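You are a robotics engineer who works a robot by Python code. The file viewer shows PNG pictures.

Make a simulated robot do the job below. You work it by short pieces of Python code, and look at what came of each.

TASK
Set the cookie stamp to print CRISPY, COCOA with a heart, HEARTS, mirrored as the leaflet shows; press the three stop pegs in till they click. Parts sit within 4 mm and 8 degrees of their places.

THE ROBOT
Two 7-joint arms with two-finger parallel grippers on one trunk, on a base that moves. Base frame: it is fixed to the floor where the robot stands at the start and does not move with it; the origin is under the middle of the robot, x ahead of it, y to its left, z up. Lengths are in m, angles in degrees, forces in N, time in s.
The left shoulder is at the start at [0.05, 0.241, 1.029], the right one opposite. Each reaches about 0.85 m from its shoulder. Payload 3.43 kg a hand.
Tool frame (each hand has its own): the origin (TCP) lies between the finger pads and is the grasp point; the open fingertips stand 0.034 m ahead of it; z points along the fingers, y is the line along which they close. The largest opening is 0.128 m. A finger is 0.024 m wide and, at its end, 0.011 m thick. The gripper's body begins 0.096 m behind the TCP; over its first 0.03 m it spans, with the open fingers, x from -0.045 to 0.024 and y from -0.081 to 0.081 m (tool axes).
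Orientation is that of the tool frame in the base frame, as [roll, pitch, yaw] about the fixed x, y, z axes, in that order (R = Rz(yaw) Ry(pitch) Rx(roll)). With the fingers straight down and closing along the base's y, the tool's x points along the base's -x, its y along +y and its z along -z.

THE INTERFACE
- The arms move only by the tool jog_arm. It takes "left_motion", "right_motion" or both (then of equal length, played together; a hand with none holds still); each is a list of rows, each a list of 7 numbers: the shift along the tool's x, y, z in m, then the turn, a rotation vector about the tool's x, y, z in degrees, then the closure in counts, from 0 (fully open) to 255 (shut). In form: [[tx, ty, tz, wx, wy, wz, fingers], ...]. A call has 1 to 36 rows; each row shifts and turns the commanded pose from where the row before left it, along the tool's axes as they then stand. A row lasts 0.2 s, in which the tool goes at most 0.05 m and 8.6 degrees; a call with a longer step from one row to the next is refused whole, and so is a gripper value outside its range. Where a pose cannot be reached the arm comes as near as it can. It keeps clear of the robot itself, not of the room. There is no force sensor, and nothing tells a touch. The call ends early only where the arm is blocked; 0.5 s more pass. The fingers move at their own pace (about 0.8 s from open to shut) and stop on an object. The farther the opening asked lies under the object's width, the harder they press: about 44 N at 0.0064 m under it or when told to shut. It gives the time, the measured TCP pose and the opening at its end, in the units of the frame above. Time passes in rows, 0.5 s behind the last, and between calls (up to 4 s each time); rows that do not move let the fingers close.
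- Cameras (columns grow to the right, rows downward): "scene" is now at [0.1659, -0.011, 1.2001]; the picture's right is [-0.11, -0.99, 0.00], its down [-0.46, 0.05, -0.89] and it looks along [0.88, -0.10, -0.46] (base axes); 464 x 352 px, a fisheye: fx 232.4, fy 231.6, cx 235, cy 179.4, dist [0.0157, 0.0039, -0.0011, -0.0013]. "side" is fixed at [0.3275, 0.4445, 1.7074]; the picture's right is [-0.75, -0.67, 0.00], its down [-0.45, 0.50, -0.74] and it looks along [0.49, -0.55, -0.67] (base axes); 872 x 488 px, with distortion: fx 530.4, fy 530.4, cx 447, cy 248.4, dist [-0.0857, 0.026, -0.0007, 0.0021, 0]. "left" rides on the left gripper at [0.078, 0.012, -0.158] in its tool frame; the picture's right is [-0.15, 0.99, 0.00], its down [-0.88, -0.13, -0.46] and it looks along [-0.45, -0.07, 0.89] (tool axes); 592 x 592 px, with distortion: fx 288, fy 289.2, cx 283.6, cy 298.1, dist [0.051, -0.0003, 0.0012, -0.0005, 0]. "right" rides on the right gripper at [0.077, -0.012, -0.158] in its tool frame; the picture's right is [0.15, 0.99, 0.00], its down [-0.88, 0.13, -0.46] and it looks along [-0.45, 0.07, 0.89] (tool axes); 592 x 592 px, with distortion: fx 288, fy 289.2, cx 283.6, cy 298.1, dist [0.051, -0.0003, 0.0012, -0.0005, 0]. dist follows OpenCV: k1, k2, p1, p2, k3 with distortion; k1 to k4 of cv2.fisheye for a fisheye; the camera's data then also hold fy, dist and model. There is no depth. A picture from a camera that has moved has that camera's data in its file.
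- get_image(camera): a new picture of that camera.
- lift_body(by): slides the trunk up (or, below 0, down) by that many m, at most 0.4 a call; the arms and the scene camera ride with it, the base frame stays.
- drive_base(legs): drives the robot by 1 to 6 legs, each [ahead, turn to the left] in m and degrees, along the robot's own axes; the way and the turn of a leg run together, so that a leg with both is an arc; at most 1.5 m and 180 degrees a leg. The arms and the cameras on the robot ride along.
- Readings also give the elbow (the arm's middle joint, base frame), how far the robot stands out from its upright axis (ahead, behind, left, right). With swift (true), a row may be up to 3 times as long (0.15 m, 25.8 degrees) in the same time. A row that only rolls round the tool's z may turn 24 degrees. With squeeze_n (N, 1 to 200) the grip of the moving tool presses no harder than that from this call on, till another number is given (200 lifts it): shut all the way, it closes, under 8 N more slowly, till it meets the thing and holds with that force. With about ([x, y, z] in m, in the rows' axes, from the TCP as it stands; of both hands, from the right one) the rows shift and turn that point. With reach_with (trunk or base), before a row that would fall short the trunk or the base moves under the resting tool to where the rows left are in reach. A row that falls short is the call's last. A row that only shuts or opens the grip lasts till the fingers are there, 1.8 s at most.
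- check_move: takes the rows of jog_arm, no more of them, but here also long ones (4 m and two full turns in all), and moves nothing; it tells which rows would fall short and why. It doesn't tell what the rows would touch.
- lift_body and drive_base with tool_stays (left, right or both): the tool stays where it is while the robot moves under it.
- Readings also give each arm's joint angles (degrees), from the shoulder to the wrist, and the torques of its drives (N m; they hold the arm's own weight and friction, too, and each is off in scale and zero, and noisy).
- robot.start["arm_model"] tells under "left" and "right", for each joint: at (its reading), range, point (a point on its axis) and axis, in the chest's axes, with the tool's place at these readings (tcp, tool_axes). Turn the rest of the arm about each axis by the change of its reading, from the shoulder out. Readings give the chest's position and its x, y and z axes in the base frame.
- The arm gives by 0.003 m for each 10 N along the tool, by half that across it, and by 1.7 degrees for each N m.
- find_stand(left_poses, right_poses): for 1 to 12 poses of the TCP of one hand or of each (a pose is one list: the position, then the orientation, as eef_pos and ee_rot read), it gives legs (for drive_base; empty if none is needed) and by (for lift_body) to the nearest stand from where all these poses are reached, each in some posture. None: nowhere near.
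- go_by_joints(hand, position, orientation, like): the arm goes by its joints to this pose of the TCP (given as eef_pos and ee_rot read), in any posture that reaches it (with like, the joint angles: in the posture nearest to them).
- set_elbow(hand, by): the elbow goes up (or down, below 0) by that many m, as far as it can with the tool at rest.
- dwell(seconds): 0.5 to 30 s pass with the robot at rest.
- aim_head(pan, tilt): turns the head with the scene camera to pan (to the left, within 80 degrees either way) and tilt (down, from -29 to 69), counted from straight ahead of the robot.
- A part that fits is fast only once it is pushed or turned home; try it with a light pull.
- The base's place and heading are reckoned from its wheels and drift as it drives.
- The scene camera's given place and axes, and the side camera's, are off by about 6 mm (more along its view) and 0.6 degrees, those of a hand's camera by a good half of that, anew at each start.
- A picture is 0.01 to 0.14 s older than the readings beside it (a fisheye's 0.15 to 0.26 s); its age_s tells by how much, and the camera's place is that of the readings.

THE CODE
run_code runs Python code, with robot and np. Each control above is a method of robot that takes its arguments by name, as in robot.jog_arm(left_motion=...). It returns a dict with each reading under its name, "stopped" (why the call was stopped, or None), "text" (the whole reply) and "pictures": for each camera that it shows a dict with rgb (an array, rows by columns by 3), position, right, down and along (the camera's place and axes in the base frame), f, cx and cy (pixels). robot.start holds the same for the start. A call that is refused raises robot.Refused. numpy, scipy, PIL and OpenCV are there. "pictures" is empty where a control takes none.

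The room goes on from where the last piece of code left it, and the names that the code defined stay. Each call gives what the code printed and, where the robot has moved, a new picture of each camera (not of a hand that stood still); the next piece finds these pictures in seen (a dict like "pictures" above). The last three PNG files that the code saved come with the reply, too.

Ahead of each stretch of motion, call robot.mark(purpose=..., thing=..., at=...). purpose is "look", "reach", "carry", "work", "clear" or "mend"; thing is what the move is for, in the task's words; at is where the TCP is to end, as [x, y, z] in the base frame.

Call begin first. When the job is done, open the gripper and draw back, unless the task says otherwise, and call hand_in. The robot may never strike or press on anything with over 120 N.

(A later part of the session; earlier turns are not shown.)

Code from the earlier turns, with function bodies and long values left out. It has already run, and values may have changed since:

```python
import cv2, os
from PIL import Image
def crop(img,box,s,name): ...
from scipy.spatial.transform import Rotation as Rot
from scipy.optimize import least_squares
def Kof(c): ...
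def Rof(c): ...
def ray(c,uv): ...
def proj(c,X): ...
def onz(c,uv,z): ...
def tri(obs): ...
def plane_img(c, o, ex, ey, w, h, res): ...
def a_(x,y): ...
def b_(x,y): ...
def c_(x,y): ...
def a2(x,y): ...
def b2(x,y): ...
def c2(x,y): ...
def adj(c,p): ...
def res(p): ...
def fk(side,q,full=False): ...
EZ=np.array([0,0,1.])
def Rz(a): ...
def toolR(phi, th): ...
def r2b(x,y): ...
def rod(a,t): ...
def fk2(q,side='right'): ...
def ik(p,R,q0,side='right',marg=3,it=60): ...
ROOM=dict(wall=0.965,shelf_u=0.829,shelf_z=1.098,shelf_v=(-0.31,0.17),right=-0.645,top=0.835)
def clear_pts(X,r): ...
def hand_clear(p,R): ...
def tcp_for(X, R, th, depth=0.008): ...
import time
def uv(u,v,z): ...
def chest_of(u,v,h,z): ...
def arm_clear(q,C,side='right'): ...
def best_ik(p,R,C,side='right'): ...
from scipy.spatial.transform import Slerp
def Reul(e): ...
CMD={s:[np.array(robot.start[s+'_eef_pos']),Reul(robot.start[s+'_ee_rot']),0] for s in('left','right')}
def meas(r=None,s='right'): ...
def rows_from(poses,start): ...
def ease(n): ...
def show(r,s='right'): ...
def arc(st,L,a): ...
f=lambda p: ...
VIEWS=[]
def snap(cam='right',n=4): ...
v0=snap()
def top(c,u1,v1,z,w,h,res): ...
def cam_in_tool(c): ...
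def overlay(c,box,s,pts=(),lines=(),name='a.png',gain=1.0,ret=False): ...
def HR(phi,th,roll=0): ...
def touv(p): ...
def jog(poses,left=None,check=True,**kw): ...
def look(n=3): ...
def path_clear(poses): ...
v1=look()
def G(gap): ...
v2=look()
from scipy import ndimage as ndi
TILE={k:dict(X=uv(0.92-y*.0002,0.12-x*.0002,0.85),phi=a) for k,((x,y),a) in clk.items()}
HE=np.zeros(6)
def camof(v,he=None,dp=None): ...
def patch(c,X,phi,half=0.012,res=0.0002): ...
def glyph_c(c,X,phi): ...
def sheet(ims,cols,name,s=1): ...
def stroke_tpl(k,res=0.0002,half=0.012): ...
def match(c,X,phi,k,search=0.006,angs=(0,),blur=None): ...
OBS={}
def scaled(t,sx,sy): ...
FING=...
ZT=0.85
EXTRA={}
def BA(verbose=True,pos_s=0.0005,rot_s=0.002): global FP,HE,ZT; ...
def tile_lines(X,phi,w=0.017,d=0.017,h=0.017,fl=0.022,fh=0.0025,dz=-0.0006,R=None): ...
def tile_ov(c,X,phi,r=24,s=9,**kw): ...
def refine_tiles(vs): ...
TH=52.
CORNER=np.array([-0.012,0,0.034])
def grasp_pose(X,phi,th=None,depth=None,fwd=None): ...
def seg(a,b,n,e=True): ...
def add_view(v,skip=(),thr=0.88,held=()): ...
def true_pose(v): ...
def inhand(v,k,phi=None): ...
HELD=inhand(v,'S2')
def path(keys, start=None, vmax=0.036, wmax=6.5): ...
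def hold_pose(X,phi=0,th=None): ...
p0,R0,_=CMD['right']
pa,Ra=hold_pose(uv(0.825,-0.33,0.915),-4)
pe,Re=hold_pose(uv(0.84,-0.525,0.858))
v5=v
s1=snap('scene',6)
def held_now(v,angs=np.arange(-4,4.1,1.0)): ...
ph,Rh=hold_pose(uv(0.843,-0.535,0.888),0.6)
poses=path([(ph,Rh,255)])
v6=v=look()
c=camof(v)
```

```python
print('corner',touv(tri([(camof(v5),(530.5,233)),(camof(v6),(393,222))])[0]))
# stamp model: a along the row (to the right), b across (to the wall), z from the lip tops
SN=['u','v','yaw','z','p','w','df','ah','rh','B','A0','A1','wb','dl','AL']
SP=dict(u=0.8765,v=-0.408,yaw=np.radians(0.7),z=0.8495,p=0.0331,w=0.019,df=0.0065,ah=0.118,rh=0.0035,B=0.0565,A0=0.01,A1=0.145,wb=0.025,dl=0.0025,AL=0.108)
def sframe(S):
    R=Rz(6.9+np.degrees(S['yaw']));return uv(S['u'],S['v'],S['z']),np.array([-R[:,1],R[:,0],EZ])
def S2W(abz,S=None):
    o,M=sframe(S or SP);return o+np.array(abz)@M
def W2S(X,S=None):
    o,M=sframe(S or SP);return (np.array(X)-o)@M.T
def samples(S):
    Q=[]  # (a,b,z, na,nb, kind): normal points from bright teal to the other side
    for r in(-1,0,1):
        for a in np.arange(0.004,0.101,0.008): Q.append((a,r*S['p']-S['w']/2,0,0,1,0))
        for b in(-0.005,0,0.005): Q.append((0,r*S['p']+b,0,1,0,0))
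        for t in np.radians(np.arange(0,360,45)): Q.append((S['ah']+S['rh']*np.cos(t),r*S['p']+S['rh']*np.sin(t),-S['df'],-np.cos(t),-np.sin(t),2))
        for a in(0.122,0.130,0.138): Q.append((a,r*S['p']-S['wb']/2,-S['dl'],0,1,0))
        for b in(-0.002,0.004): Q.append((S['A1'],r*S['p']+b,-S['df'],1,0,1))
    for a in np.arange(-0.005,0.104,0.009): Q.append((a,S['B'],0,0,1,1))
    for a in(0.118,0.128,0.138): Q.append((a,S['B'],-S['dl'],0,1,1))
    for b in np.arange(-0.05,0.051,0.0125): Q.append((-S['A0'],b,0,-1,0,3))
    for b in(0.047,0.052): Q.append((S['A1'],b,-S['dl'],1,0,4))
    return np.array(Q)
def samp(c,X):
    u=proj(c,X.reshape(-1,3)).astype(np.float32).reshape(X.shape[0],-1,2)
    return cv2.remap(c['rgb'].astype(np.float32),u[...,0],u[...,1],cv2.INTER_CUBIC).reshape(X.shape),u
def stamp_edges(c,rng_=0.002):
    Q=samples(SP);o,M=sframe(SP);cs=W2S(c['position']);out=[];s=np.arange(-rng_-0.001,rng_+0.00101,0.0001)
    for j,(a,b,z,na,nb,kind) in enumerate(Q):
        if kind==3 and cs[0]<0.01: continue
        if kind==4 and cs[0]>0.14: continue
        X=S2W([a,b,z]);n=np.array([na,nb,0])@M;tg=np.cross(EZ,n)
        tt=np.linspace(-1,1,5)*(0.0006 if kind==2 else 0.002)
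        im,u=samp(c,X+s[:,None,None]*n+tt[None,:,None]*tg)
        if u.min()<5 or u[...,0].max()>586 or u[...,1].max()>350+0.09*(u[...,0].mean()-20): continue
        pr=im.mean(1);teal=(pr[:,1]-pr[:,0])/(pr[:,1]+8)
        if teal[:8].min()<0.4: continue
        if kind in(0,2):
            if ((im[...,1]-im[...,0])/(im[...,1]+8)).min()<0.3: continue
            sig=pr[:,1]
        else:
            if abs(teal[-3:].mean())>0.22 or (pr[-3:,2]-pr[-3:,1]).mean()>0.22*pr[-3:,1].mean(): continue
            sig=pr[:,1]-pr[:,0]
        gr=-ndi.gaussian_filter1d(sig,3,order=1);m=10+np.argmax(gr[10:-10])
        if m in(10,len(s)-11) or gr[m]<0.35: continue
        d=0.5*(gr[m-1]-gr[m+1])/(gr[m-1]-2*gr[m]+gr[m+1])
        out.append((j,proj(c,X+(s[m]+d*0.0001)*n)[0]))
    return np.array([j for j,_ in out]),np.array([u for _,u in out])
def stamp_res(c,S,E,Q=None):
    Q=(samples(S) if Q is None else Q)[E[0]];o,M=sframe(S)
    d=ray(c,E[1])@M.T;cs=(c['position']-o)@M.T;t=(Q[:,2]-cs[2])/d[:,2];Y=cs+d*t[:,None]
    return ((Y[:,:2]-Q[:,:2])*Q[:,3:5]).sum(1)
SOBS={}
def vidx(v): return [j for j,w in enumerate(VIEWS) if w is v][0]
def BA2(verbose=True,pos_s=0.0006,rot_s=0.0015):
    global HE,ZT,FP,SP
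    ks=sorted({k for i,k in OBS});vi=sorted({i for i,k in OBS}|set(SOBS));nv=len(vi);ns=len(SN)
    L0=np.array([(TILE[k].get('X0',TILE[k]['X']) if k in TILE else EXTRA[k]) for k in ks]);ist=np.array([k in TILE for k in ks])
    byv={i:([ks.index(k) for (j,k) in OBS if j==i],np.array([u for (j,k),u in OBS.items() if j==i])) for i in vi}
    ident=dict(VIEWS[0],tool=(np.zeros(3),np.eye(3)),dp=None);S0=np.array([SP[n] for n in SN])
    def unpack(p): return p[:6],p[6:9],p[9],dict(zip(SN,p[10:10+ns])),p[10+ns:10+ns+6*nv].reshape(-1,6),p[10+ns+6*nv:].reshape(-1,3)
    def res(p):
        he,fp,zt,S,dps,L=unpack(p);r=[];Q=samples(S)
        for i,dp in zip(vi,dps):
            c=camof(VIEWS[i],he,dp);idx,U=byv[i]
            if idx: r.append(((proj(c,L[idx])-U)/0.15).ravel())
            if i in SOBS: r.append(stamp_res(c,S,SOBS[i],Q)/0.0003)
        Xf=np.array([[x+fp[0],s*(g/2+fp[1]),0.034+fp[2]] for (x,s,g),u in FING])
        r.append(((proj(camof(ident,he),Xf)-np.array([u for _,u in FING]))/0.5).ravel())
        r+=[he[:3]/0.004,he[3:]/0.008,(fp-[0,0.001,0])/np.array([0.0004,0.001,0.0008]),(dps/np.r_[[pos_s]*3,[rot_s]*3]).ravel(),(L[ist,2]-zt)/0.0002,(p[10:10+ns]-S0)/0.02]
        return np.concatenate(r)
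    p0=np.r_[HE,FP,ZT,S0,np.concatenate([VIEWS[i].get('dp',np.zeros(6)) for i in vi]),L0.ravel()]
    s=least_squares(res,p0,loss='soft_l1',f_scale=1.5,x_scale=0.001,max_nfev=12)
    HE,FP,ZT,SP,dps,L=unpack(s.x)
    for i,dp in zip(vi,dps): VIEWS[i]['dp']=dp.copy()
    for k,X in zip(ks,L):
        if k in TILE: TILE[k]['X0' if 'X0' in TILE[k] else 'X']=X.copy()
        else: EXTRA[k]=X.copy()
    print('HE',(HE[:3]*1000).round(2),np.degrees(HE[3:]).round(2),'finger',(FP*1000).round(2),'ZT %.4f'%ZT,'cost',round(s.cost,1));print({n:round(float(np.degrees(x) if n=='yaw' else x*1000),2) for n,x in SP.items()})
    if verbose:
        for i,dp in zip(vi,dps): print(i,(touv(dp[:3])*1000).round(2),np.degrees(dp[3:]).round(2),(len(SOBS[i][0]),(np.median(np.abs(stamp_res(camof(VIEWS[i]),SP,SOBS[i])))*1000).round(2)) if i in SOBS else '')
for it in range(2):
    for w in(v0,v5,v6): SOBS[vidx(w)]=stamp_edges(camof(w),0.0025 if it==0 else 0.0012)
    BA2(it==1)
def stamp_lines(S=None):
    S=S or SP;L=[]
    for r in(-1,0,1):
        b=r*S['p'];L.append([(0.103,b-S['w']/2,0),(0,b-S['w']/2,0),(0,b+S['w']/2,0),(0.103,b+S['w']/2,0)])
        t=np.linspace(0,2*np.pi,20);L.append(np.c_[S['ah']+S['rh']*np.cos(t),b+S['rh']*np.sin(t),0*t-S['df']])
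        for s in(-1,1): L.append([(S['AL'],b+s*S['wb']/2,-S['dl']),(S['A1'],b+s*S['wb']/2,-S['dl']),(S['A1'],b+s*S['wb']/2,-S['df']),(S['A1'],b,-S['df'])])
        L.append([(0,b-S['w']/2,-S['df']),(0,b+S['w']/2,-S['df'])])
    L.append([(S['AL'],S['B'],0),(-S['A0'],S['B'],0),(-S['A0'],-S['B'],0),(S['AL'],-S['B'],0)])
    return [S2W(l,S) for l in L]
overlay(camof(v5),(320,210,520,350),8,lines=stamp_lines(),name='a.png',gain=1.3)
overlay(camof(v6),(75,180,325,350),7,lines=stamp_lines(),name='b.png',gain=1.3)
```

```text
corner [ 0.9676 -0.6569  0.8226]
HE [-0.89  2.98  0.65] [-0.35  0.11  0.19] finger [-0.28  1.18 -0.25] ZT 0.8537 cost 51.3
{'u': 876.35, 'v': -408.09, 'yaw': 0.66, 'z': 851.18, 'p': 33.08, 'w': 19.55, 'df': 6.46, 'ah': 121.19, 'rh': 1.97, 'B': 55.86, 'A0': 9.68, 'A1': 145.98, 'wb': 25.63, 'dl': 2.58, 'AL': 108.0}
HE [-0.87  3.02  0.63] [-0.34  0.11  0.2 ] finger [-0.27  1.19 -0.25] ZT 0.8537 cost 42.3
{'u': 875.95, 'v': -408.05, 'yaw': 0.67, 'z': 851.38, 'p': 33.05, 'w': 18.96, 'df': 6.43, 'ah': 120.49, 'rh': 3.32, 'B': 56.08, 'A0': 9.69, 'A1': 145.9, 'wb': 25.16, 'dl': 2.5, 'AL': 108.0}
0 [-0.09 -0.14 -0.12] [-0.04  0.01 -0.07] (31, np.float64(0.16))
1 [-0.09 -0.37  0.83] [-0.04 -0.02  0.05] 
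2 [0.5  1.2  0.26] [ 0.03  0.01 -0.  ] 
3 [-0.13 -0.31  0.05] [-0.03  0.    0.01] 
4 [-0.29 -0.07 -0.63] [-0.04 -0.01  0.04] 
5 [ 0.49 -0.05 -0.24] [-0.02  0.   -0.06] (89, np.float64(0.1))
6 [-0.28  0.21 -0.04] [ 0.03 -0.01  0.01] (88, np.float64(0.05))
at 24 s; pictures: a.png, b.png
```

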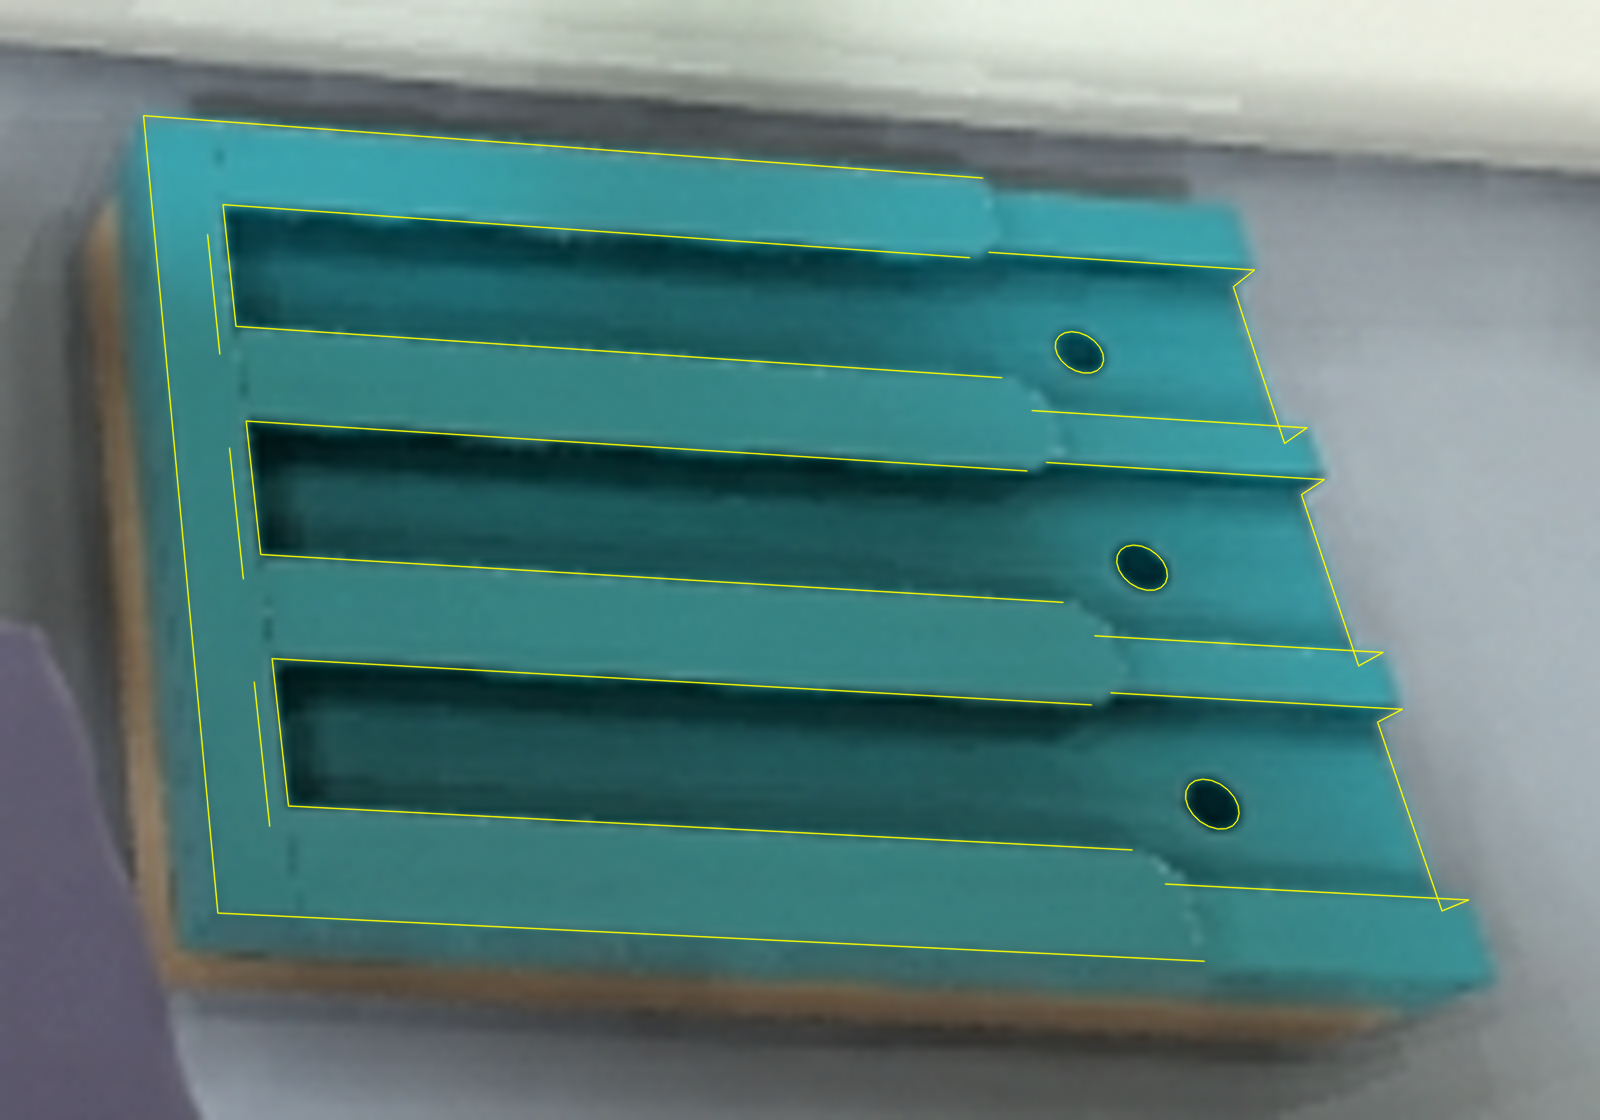

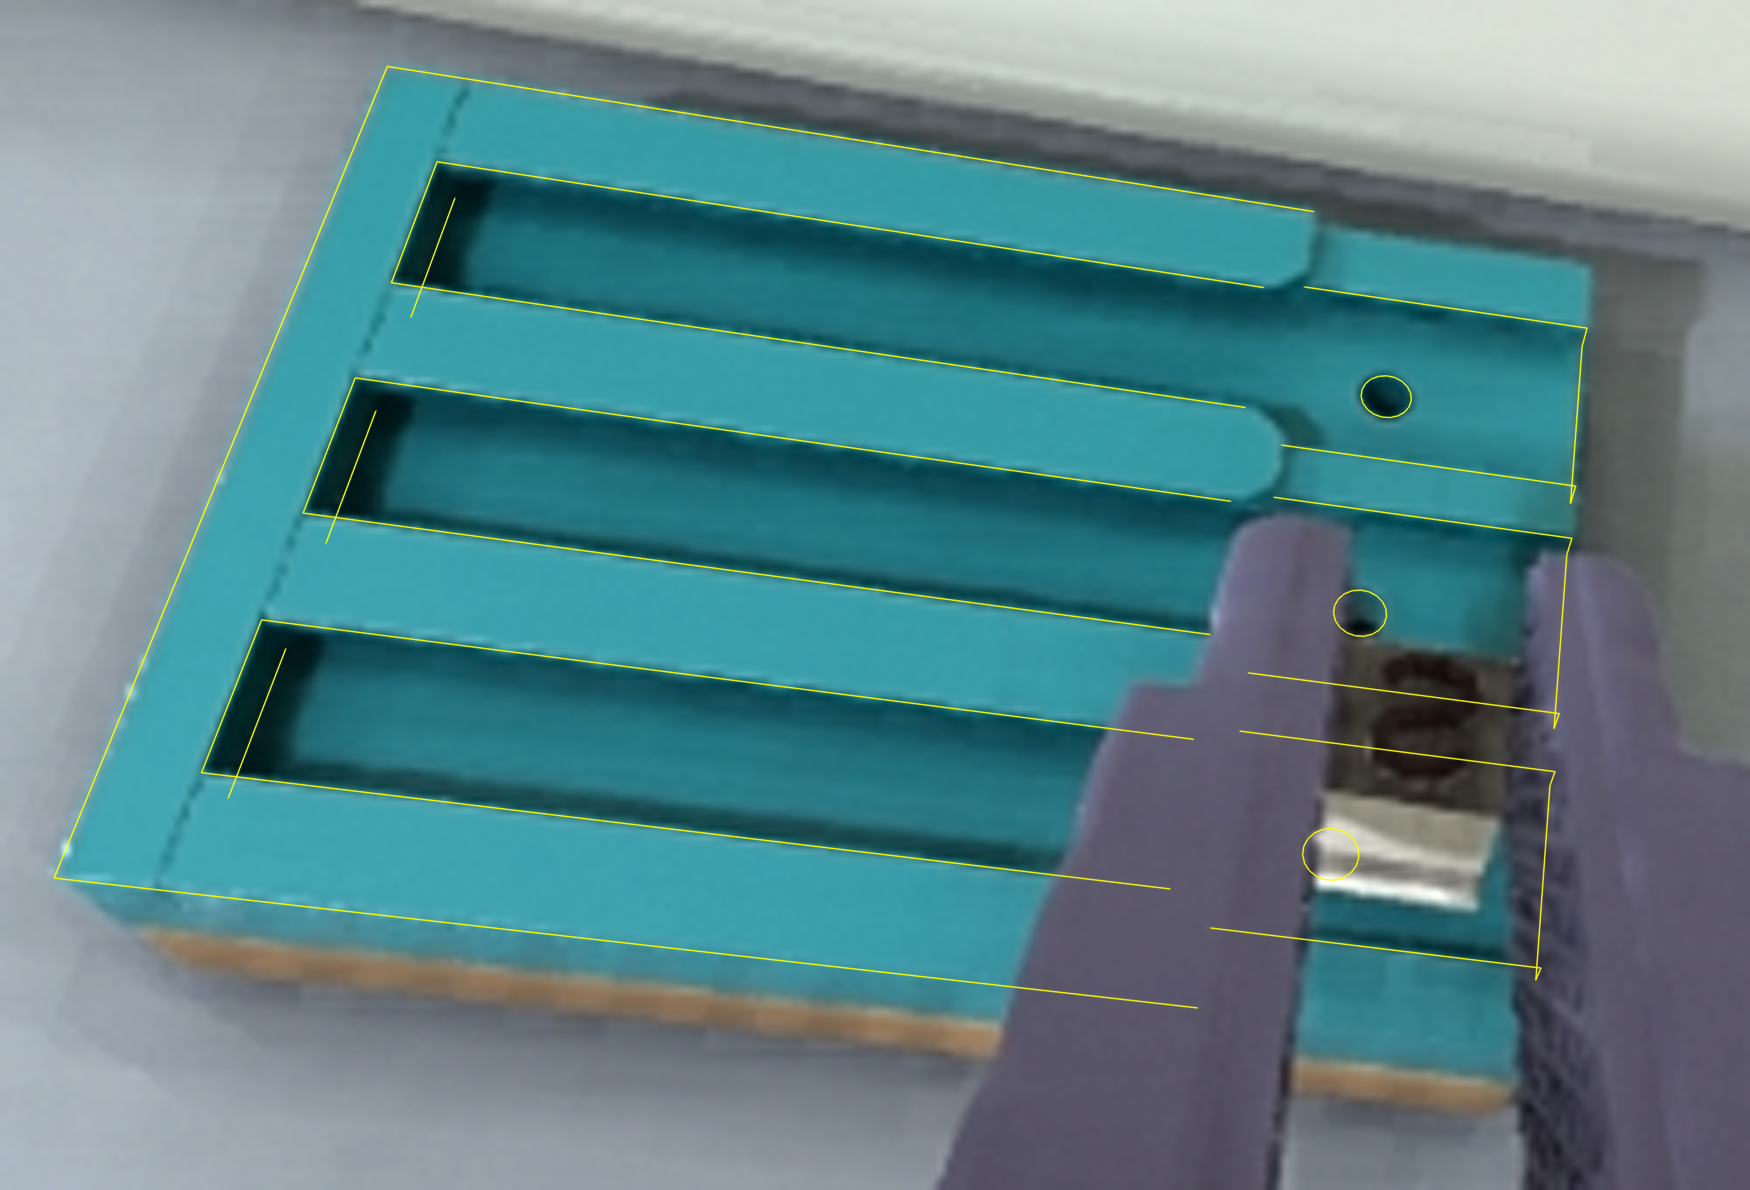

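```python
def rp(v,x,y,res): return proj(v,uv(0.92-y*res,0.12-x*res,0.85))[0]
for nm,L in {'TL':[(v0,120,173,2e-4),(v1,30,97,4e-4),(v2,38,165,2e-4)],'TR':[(v0,1712,95,2e-4),(v1,811,64,4e-4),(v2,1592,98,2e-4)],'BL':[(v0,157,1133,2e-4),(v1,49,571,4e-4)]}.items():
    X,e=tri([(camof(w),rp(w,x,y,s)) for w,x,y,s in L]);print(nm,touv(X),np.round(e,4))
ROOM['right']=-0.655;ROOM['wall']=0.966
# silhouette fit of the tile body: per-tile offset and yaw, shared sizes
from scipy.spatial import ConvexHull
def tile_boxes(X,phi,D):
    w,d,h,fl,fh,dz=D;R=Rz(phi+6.9)
    b1=np.array([[a*d/2,b*w/2,z] for a in(-1,1) for b in(-1,1) for z in(-dz,-dz-h)]);b2=np.array([[a*fl/2,b*w/2,z] for a in(-1,1) for b in(-1,1) for z in(-dz-h+fh,-dz-h)])
    return X+b1@R.T,X+b2@R.T
def sdist(poly,Pts):
    H=ConvexHull(poly);return (Pts@H.equations[:,:2].T+H.equations[:,2]).max(1)
DIM=np.array([0.018,0.0175,0.0168,0.023,0.003,0.0008])
data=[]
for (i,k) in OBS:
    if i not in(1,2,3,4) or k not in TILE or (k=='S2' and i>1): continue
    c=camof(VIEWS[i]);t=TILE[k];bs=[proj(c,b) for b in tile_boxes(t['X'],t['phi'],DIM)];lo=np.floor(np.vstack(bs).min(0)-3).astype(int);hi=np.ceil(np.vstack(bs).max(0)+4).astype(int)
    if lo.min()<0 or hi.max()>591: continue
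    gx,gy=np.meshgrid(np.arange(lo[0],hi[0]),np.arange(lo[1],hi[1]));Pt=np.c_[gx.ravel(),gy.ravel()].astype(float);sd_=np.minimum(sdist(bs[0],Pt),sdist(bs[1],Pt))
    ok=np.abs(sd_)<2.2
    for k2,t2 in TILE.items():
        if k2!=k and np.linalg.norm(t2['X']-t['X'])<0.06: ok&=np.minimum(*[sdist(proj(c,b),Pt) for b in tile_boxes(t2['X'],t2['phi'],DIM)])>2.5
    im=c['rgb'].astype(float);col=im[gy.ravel(),gx.ravel()];bl=ndi.maximum_filter((im[...,2]>im[...,0]*0.98).astype(int),5)[gy.ravel(),gx.ravel()];ok&=bl==0
    ok&=np.linalg.norm(Pt-proj(c,t['X'])[0],axis=1)>0.0085*c['f']/np.linalg.norm(t['X']-c['position'])*0.85
    if ok.sum()>40: data.append((k,c,Pt[ok],col[ok,2]/col[ok,0]))
ks=sorted({d[0] for d in data});print(len(data),ks)
from scipy.special import erf
def sres(p):
    D=p[:6];lo,hi,sg=p[6:9];r=[]
    for k,c,Pt,y in data:
        q=p[9+3*ks.index(k):][:3];t=TILE[k];R=Rz(t['phi']+6.9);bs=tile_boxes(t['X']+R[:,0]*q[0]+R[:,1]*q[1],t['phi']+q[2],D)
        sd_=np.minimum(sdist(proj(c,bs[0]),Pt),sdist(proj(c,bs[1]),Pt));r.append(lo+(hi-lo)*0.5*(1-erf(sd_/sg))-y)
    return np.concatenate(r)
t0=time.time()
s=least_squares(sres,np.r_[DIM,0.5,0.82,1.3,np.zeros(3*len(ks))],x_scale=np.r_[[1e-3]*6,.1,.1,1,[1e-3,1e-3,3]*len(ks)],loss='soft_l1',f_scale=0.05,max_nfev=10)
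print(s.x[:6]*1000,s.x[6:9],time.time()-t0)
for j,k in enumerate(ks): print(k,(s.x[9+3*j:][:2]*1000).round(2),s.x[11+3*j].round(1))
SIL=s.x.copy()
```

```text
TL [0.8991 0.1076 0.8348] [0.0003 0.0004 0.0005]
TR [ 0.9119 -0.2214  0.8361] [0.0002 0.0004 0.0002]
BL [0.699  0.0993 0.8374] [0.0004 0.0004]
58 ['A1', 'A2', 'C1', 'C2', 'C3', 'E', 'H', 'I', 'L', 'N', 'O1', 'O2', 'P', 'R1', 'R2', 'S1', 'S2', 'T', 'Y', 'heart']
[17.8786 17.2302 15.4687 24.5669 -0.0372  0.6103] [0.5358 0.7922 1.0401] 57.70717120170593
A1 [0.64 0.11] 0.7
A2 [ 0.32 -0.02] -0.0
C1 [-0.31 -0.44] -0.2
C2 [ 0.37 -0.31] 0.1
C3 [ 0.3  -0.06] -1.0
E [-0.09  0.64] 1.7
H [0.07 0.13] 0.9
I [-0.44 -0.05] 0.1
L [0.28 0.34] 1.3
N [ 0.45 -0.26] -0.1
O1 [0.29 0.43] -3.8
O2 [ 0.35 -0.13] 2.7
P [0.05 0.62] -1.7
R1 [-0.34  0.29] -0.4
R2 [-0.73  0.21] 0.0
S1 [0.18 0.16] -0.1
S2 [0.34 0.34] 2.6
T [-0.06 -0.19] 0.4
Y [ 0.22 -0.27] -1.4
heart [-0.23  0.12] 0.3
at 24 s; pictures: none, as the robot has not moved
```

```python
HT=0.0176  # glyph plane above the tile's foot
def localize(v,tiles=False,pos_s=0.001,rot_s=0.0015):
    i=vidx(v);v['dp']=np.zeros(6)
    for rg in(0.0025,0.0012):
        E=stamp_edges(camof(v),rg);Q=samples(SP)
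        f=lambda dp:np.r_[stamp_res(camof(v,dp=dp),SP,E,Q)/0.0003,dp/np.r_[[pos_s]*3,[rot_s]*3]]
        v['dp']=least_squares(f,v['dp'],loss='soft_l1',x_scale=0.001).x
    SOBS[i]=E
    print('  loc n',len(E[0]),'med %.2f'%(1000*np.median(np.abs(stamp_res(camof(v),SP,E)))),'dp',(touv(v['dp'][:3])*1000).round(2),np.degrees(v['dp'][3:]).round(2))
def syaw(): return np.degrees(SP['yaw'])
def tile_at(a,row,up): return S2W([a,row*SP['p'],-SP['df']+HT+up])
def held_state(v,show_=True):
    s,x,X,a=held_now(v);p,R=true_pose(v);Rt=R@HELD['R']
    if s>0.7: HELD['x']=x
    q=W2S(p+R@HELD['x']);row=int(round(q[1]/SP['p']))
    tilt=np.degrees(Rot.from_matrix(Rz(6.9+syaw()).T@Rt).as_rotvec())
    print('  held s %.2f x'%s,(x*1000).round(1),'a %.1f b-off %.2f foot above floor %.2f'%(q[0]*1000,(q[1]-row*SP['p'])*1000,(q[2]+SP['df']-HT)*1000),'rot',tilt.round(2))
    return q
def held_ov(v,name='a.png',box=(130,190,340,345),s=8,gain=1.5):
    p,R=true_pose(v);overlay(camof(v),box,s,lines=stamp_lines()+tile_lines(p+R@HELD['x'],0,w=0.018,d=0.0175,fl=0.0235,fh=0.003,h=0.0168,dz=-0.0008,R=R@HELD['R']),name=name,gain=gain)
def target(a,row,up,err=(np.zeros(3),np.eye(3))):
    # command pose that puts the held tile upright at (a,row), foot 'up' above the floor
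    R=Rz(6.9+syaw())@HELD['Ru'].T;p=tile_at(a,row,up)-R@HELD['x']
    return p-err[0],err[1].T@R
def track_err(v):
    p,R=true_pose(v);return p-v['cmd'][0],R@v['cmd'][1].T
def square(Rt):
    # the pads hold the side faces flat: keep only the turn about the closing axis
    z=Rt[:,2].copy();z[1]=0;z/=np.linalg.norm(z);y=np.array([0,np.sign(Rt[1,1]),0.]);return np.array([np.cross(y,z),y,z]).T
HELD['Ru']=square(HELD['R']);HELD['R']=HELD['Ru']
held_state(v6);e=track_err(v6);print(touv(e[0])*1000)
p,R=target(0.124,-1,0.0075)
r=jog(seg(CMD['right'],(p,R,255),4));v=look();localize(v);held_state(v);held_ov(v);print(touv(track_err(v)[0])*1000)
```

```text
held s 0.82 x [-4.   0.2 25.8] a 127.9 b-off -2.62 foot above floor 24.11 rot [ 0.09  0.19 -0.08]
[-0.7174 -1.4488 -1.2517]
t 25.2 stop None uvz [ 0.8247 -0.5328  0.8887] err mm [-1.9 -0.4 -0.4] deg [-0.13 -0.2   0.1 ] gap 0.0171 
   q [89.3, 88.1, -118.9, 67.0, -23.2, 22.6, -67.1] elbow [ 0.398 -0.415  1.169] chest [0.2928, 0.1725, 1.1758]
  loc n 92 med 0.06 dp [ 0.58 -0.75 -0.69] [0.02 0.01 0.01]
  held s 0.85 x [-4.   0.2 25.8] a 125.2 b-off -1.36 foot above floor 6.35 rot [ 0.02  0.21 -0.15]
[-1.3085 -1.163  -1.086 ]
at 25 s; pictures: scene, right, side, a.png
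```

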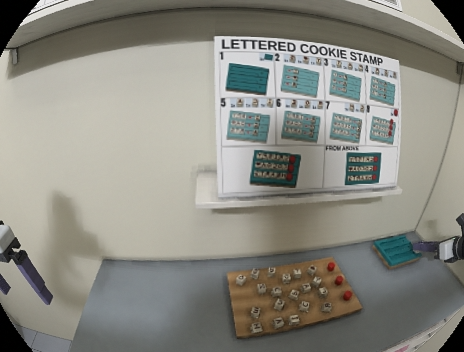

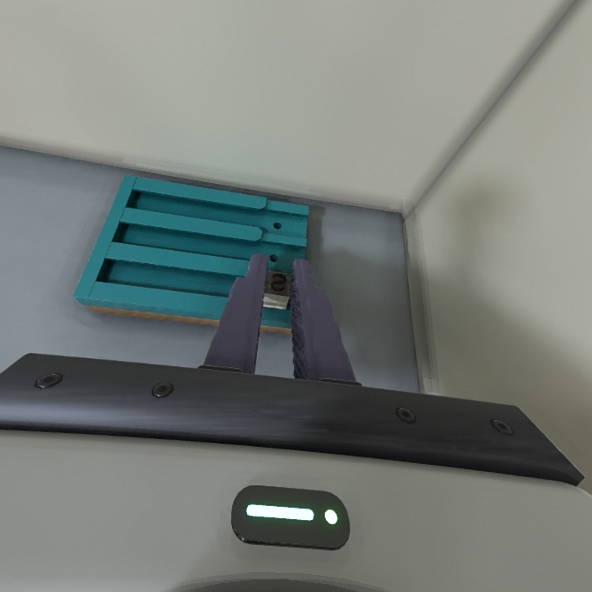

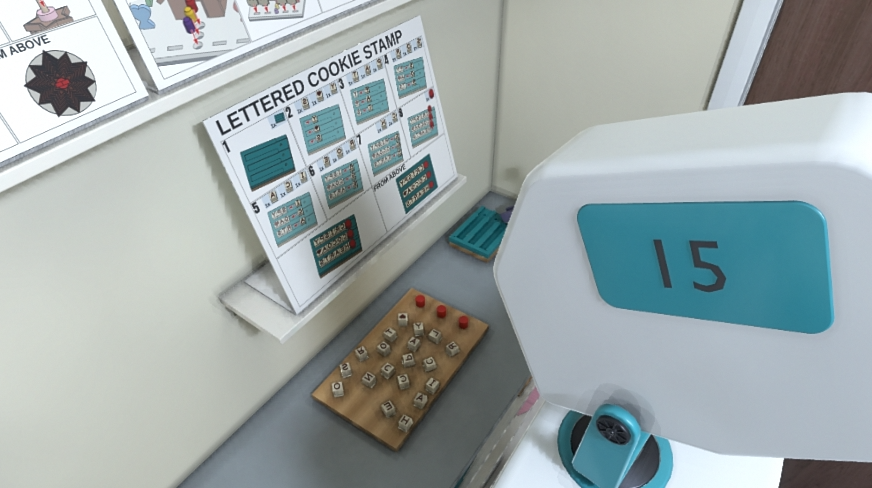

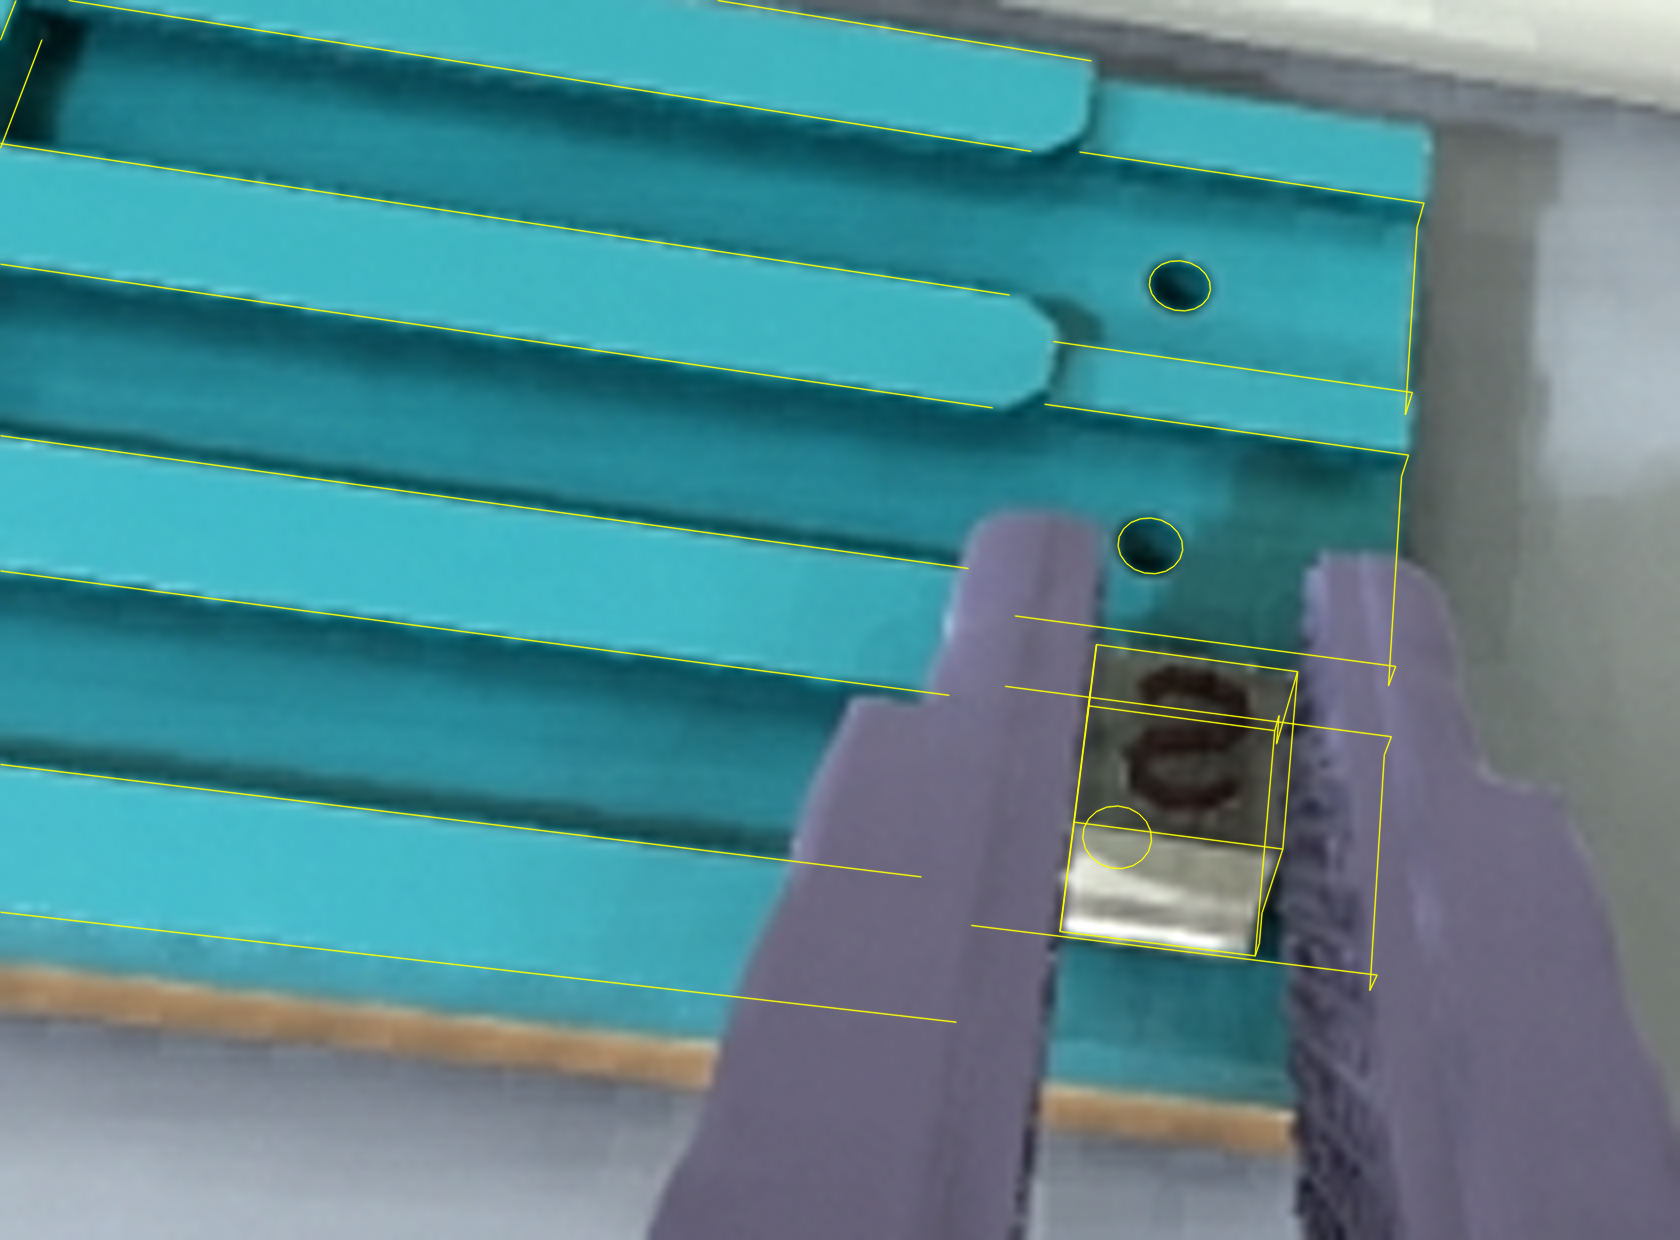

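```python
e=track_err(v);e=(e[0],np.eye(3))
pa,Ra=target(0.124,-1,0.0055,e);pb,Rb=target(0.124,-1,0.0,e)
poses=[(pa,Ra,255)]+seg((pa,Ra,255),(pb,Rb,255),3)
r=jog(poses);v=look();localize(v);held_state(v);held_ov(v);print(touv(track_err(v)[0])*1000)
```

```text
t 26.3 stop None uvz [ 0.827  -0.533   0.8825] err mm [-0.9 -1.7 -0.2] deg [-0.03 -0.2   0.1 ] gap 0.0171 
   q [88.0, 87.2, -118.9, 66.3, -19.9, 22.1, -69.7] elbow [ 0.404 -0.411  1.165] chest [0.2927, 0.1726, 1.1758]
  loc n 94 med 0.05 dp [ 0.47  0.78 -0.23] [ 0.06  0.01 -0.07]
  held s 0.87 x [-4.   0.2 25.8] a 123.8 b-off 0.85 foot above floor 0.61 rot [ 0.12  0.2  -0.16]
[-0.3984 -0.9656 -0.4144]
at 26 s; pictures: scene, right, side, a.png
```

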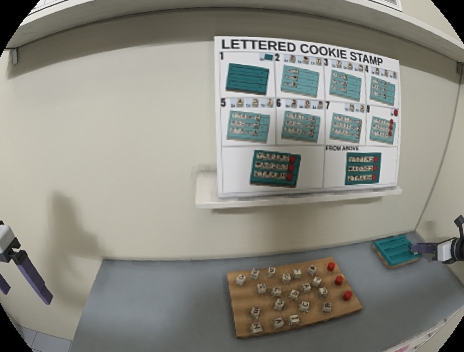

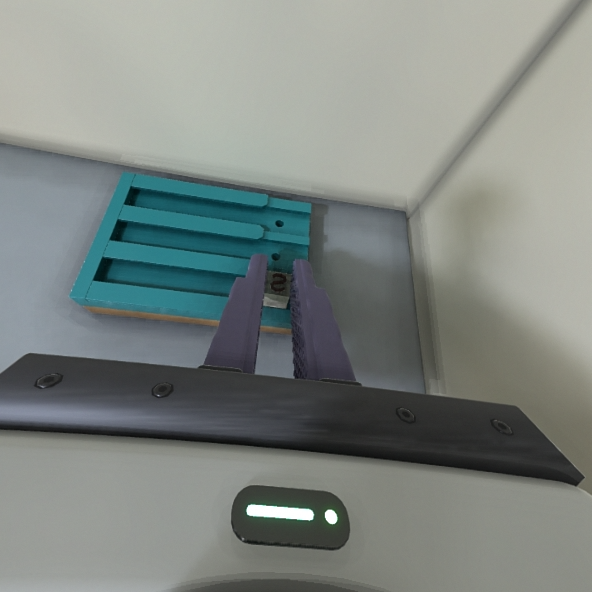

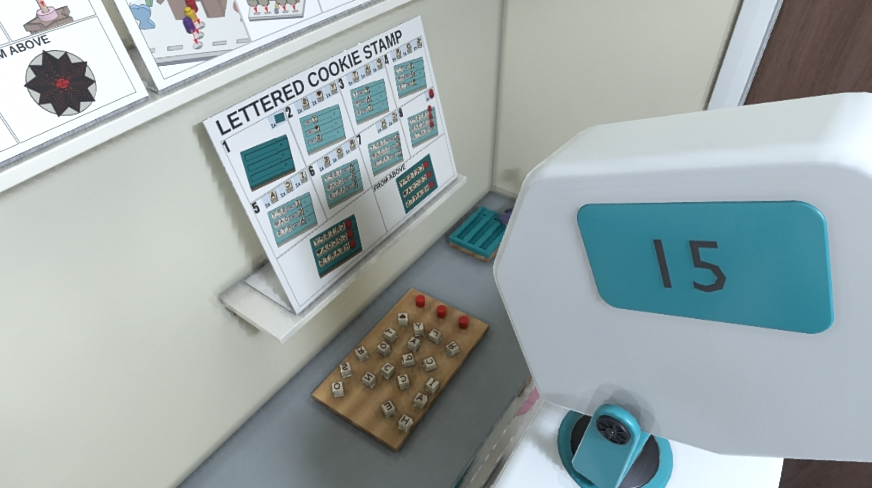

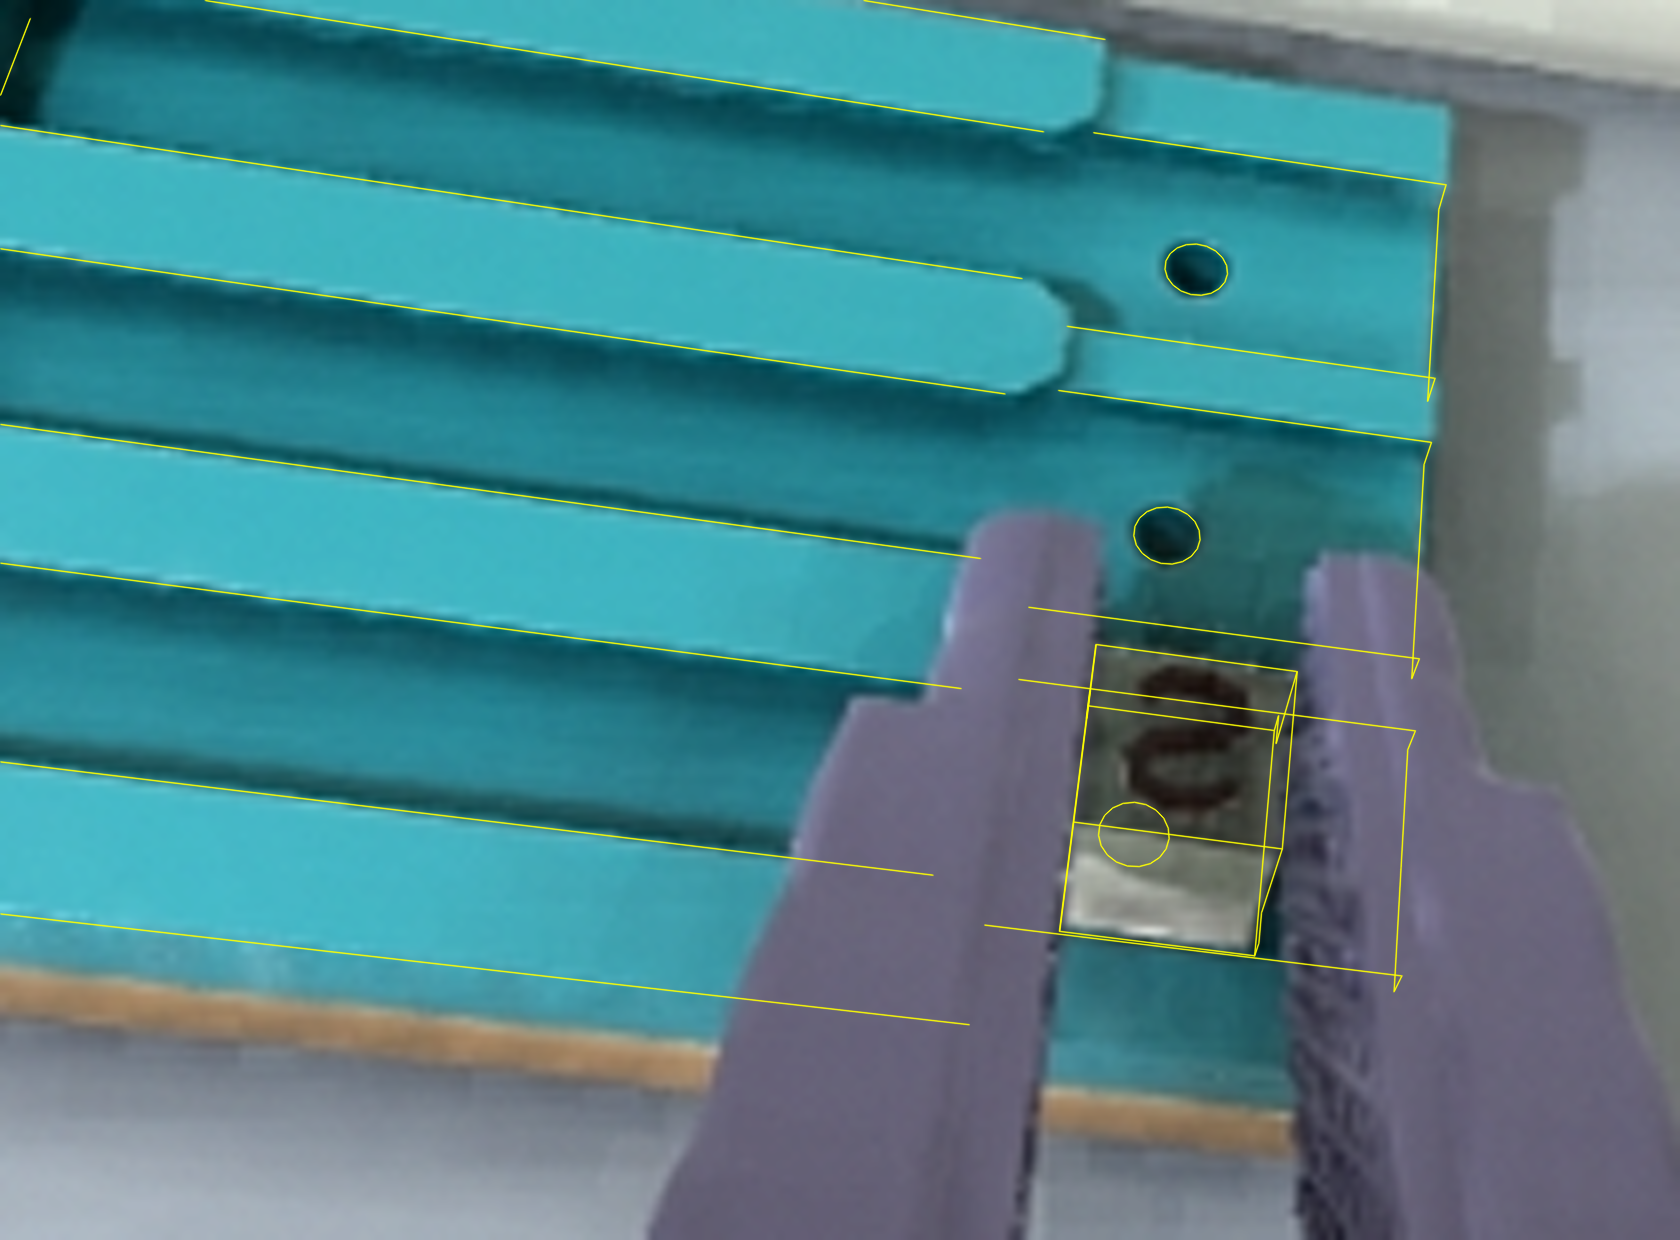

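```python
GO=G(0.021)
e=(np.array(uv(-0.0006,-0.001,-0.0006)),np.eye(3))
p0,R0,_=CMD['right']
pa,Ra=target(0.030,-1,0.0025,e)
robot.mark(purpose='work',thing='letter tile S, slid home in the near channel',at=list(target(0.007,-1,0.003,e)[0]))
poses=[(p0,R0,GO)]+seg((p0,R0,GO),(pa,Ra,GO),9)
r=jog(poses);v=look();localize(v)
def find_tile(v,k,a,row,search=0.004):
    s,X,ph=match(camof(v),tile_at(a,row,0),syaw(),k,search,np.arange(-6,6.1,1.5));q=W2S(X)
    print('  %s: s %.2f a %.1f b-off %.2f yaw %.1f'%(k,s,q[0]*1000,(q[1]-row*SP['p'])*1000,ph-syaw()));return q
def hand_s(v):
    p,R=true_pose(v);q=W2S(p+R@CORNER);print('  finger corner a %.1f b %.1f above floor %.1f'%(q[0]*1000,q[1]*1000,(q[2]+SP['df'])*1000),'track',(touv(track_err(v)[0])*1000).round(2));return q
hand_s(v);find_tile(v,'S2',0.032,-1)
overlay(camof(v),(190,170,420,345),7,lines=stamp_lines(),gain=1.5)
```

```text
t 28.7 stop None uvz [ 0.8252 -0.4377  0.8858] err mm [-0.8 -0.2  1.1] deg [-0.13 -0.2   0.1 ] gap 0.0212 
   q [84.4, 92.9, -111.7, 90.5, -82.5, 11.1, -8.4] elbow [ 0.373 -0.416  1.168] chest [0.2927, 0.1726, 1.1758]
  loc n 94 med 0.10 dp [ 0.38 -0.85  0.14] [ 0.02 -0.03 -0.09]
  finger corner a 30.0 b -31.5 above floor 10.5 track [-0.44 -1.08  1.24]
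  S2: s 0.82 a 31.6 b-off 0.06 yaw 0.0
at 29 s; pictures: scene, right, side, a.png
```

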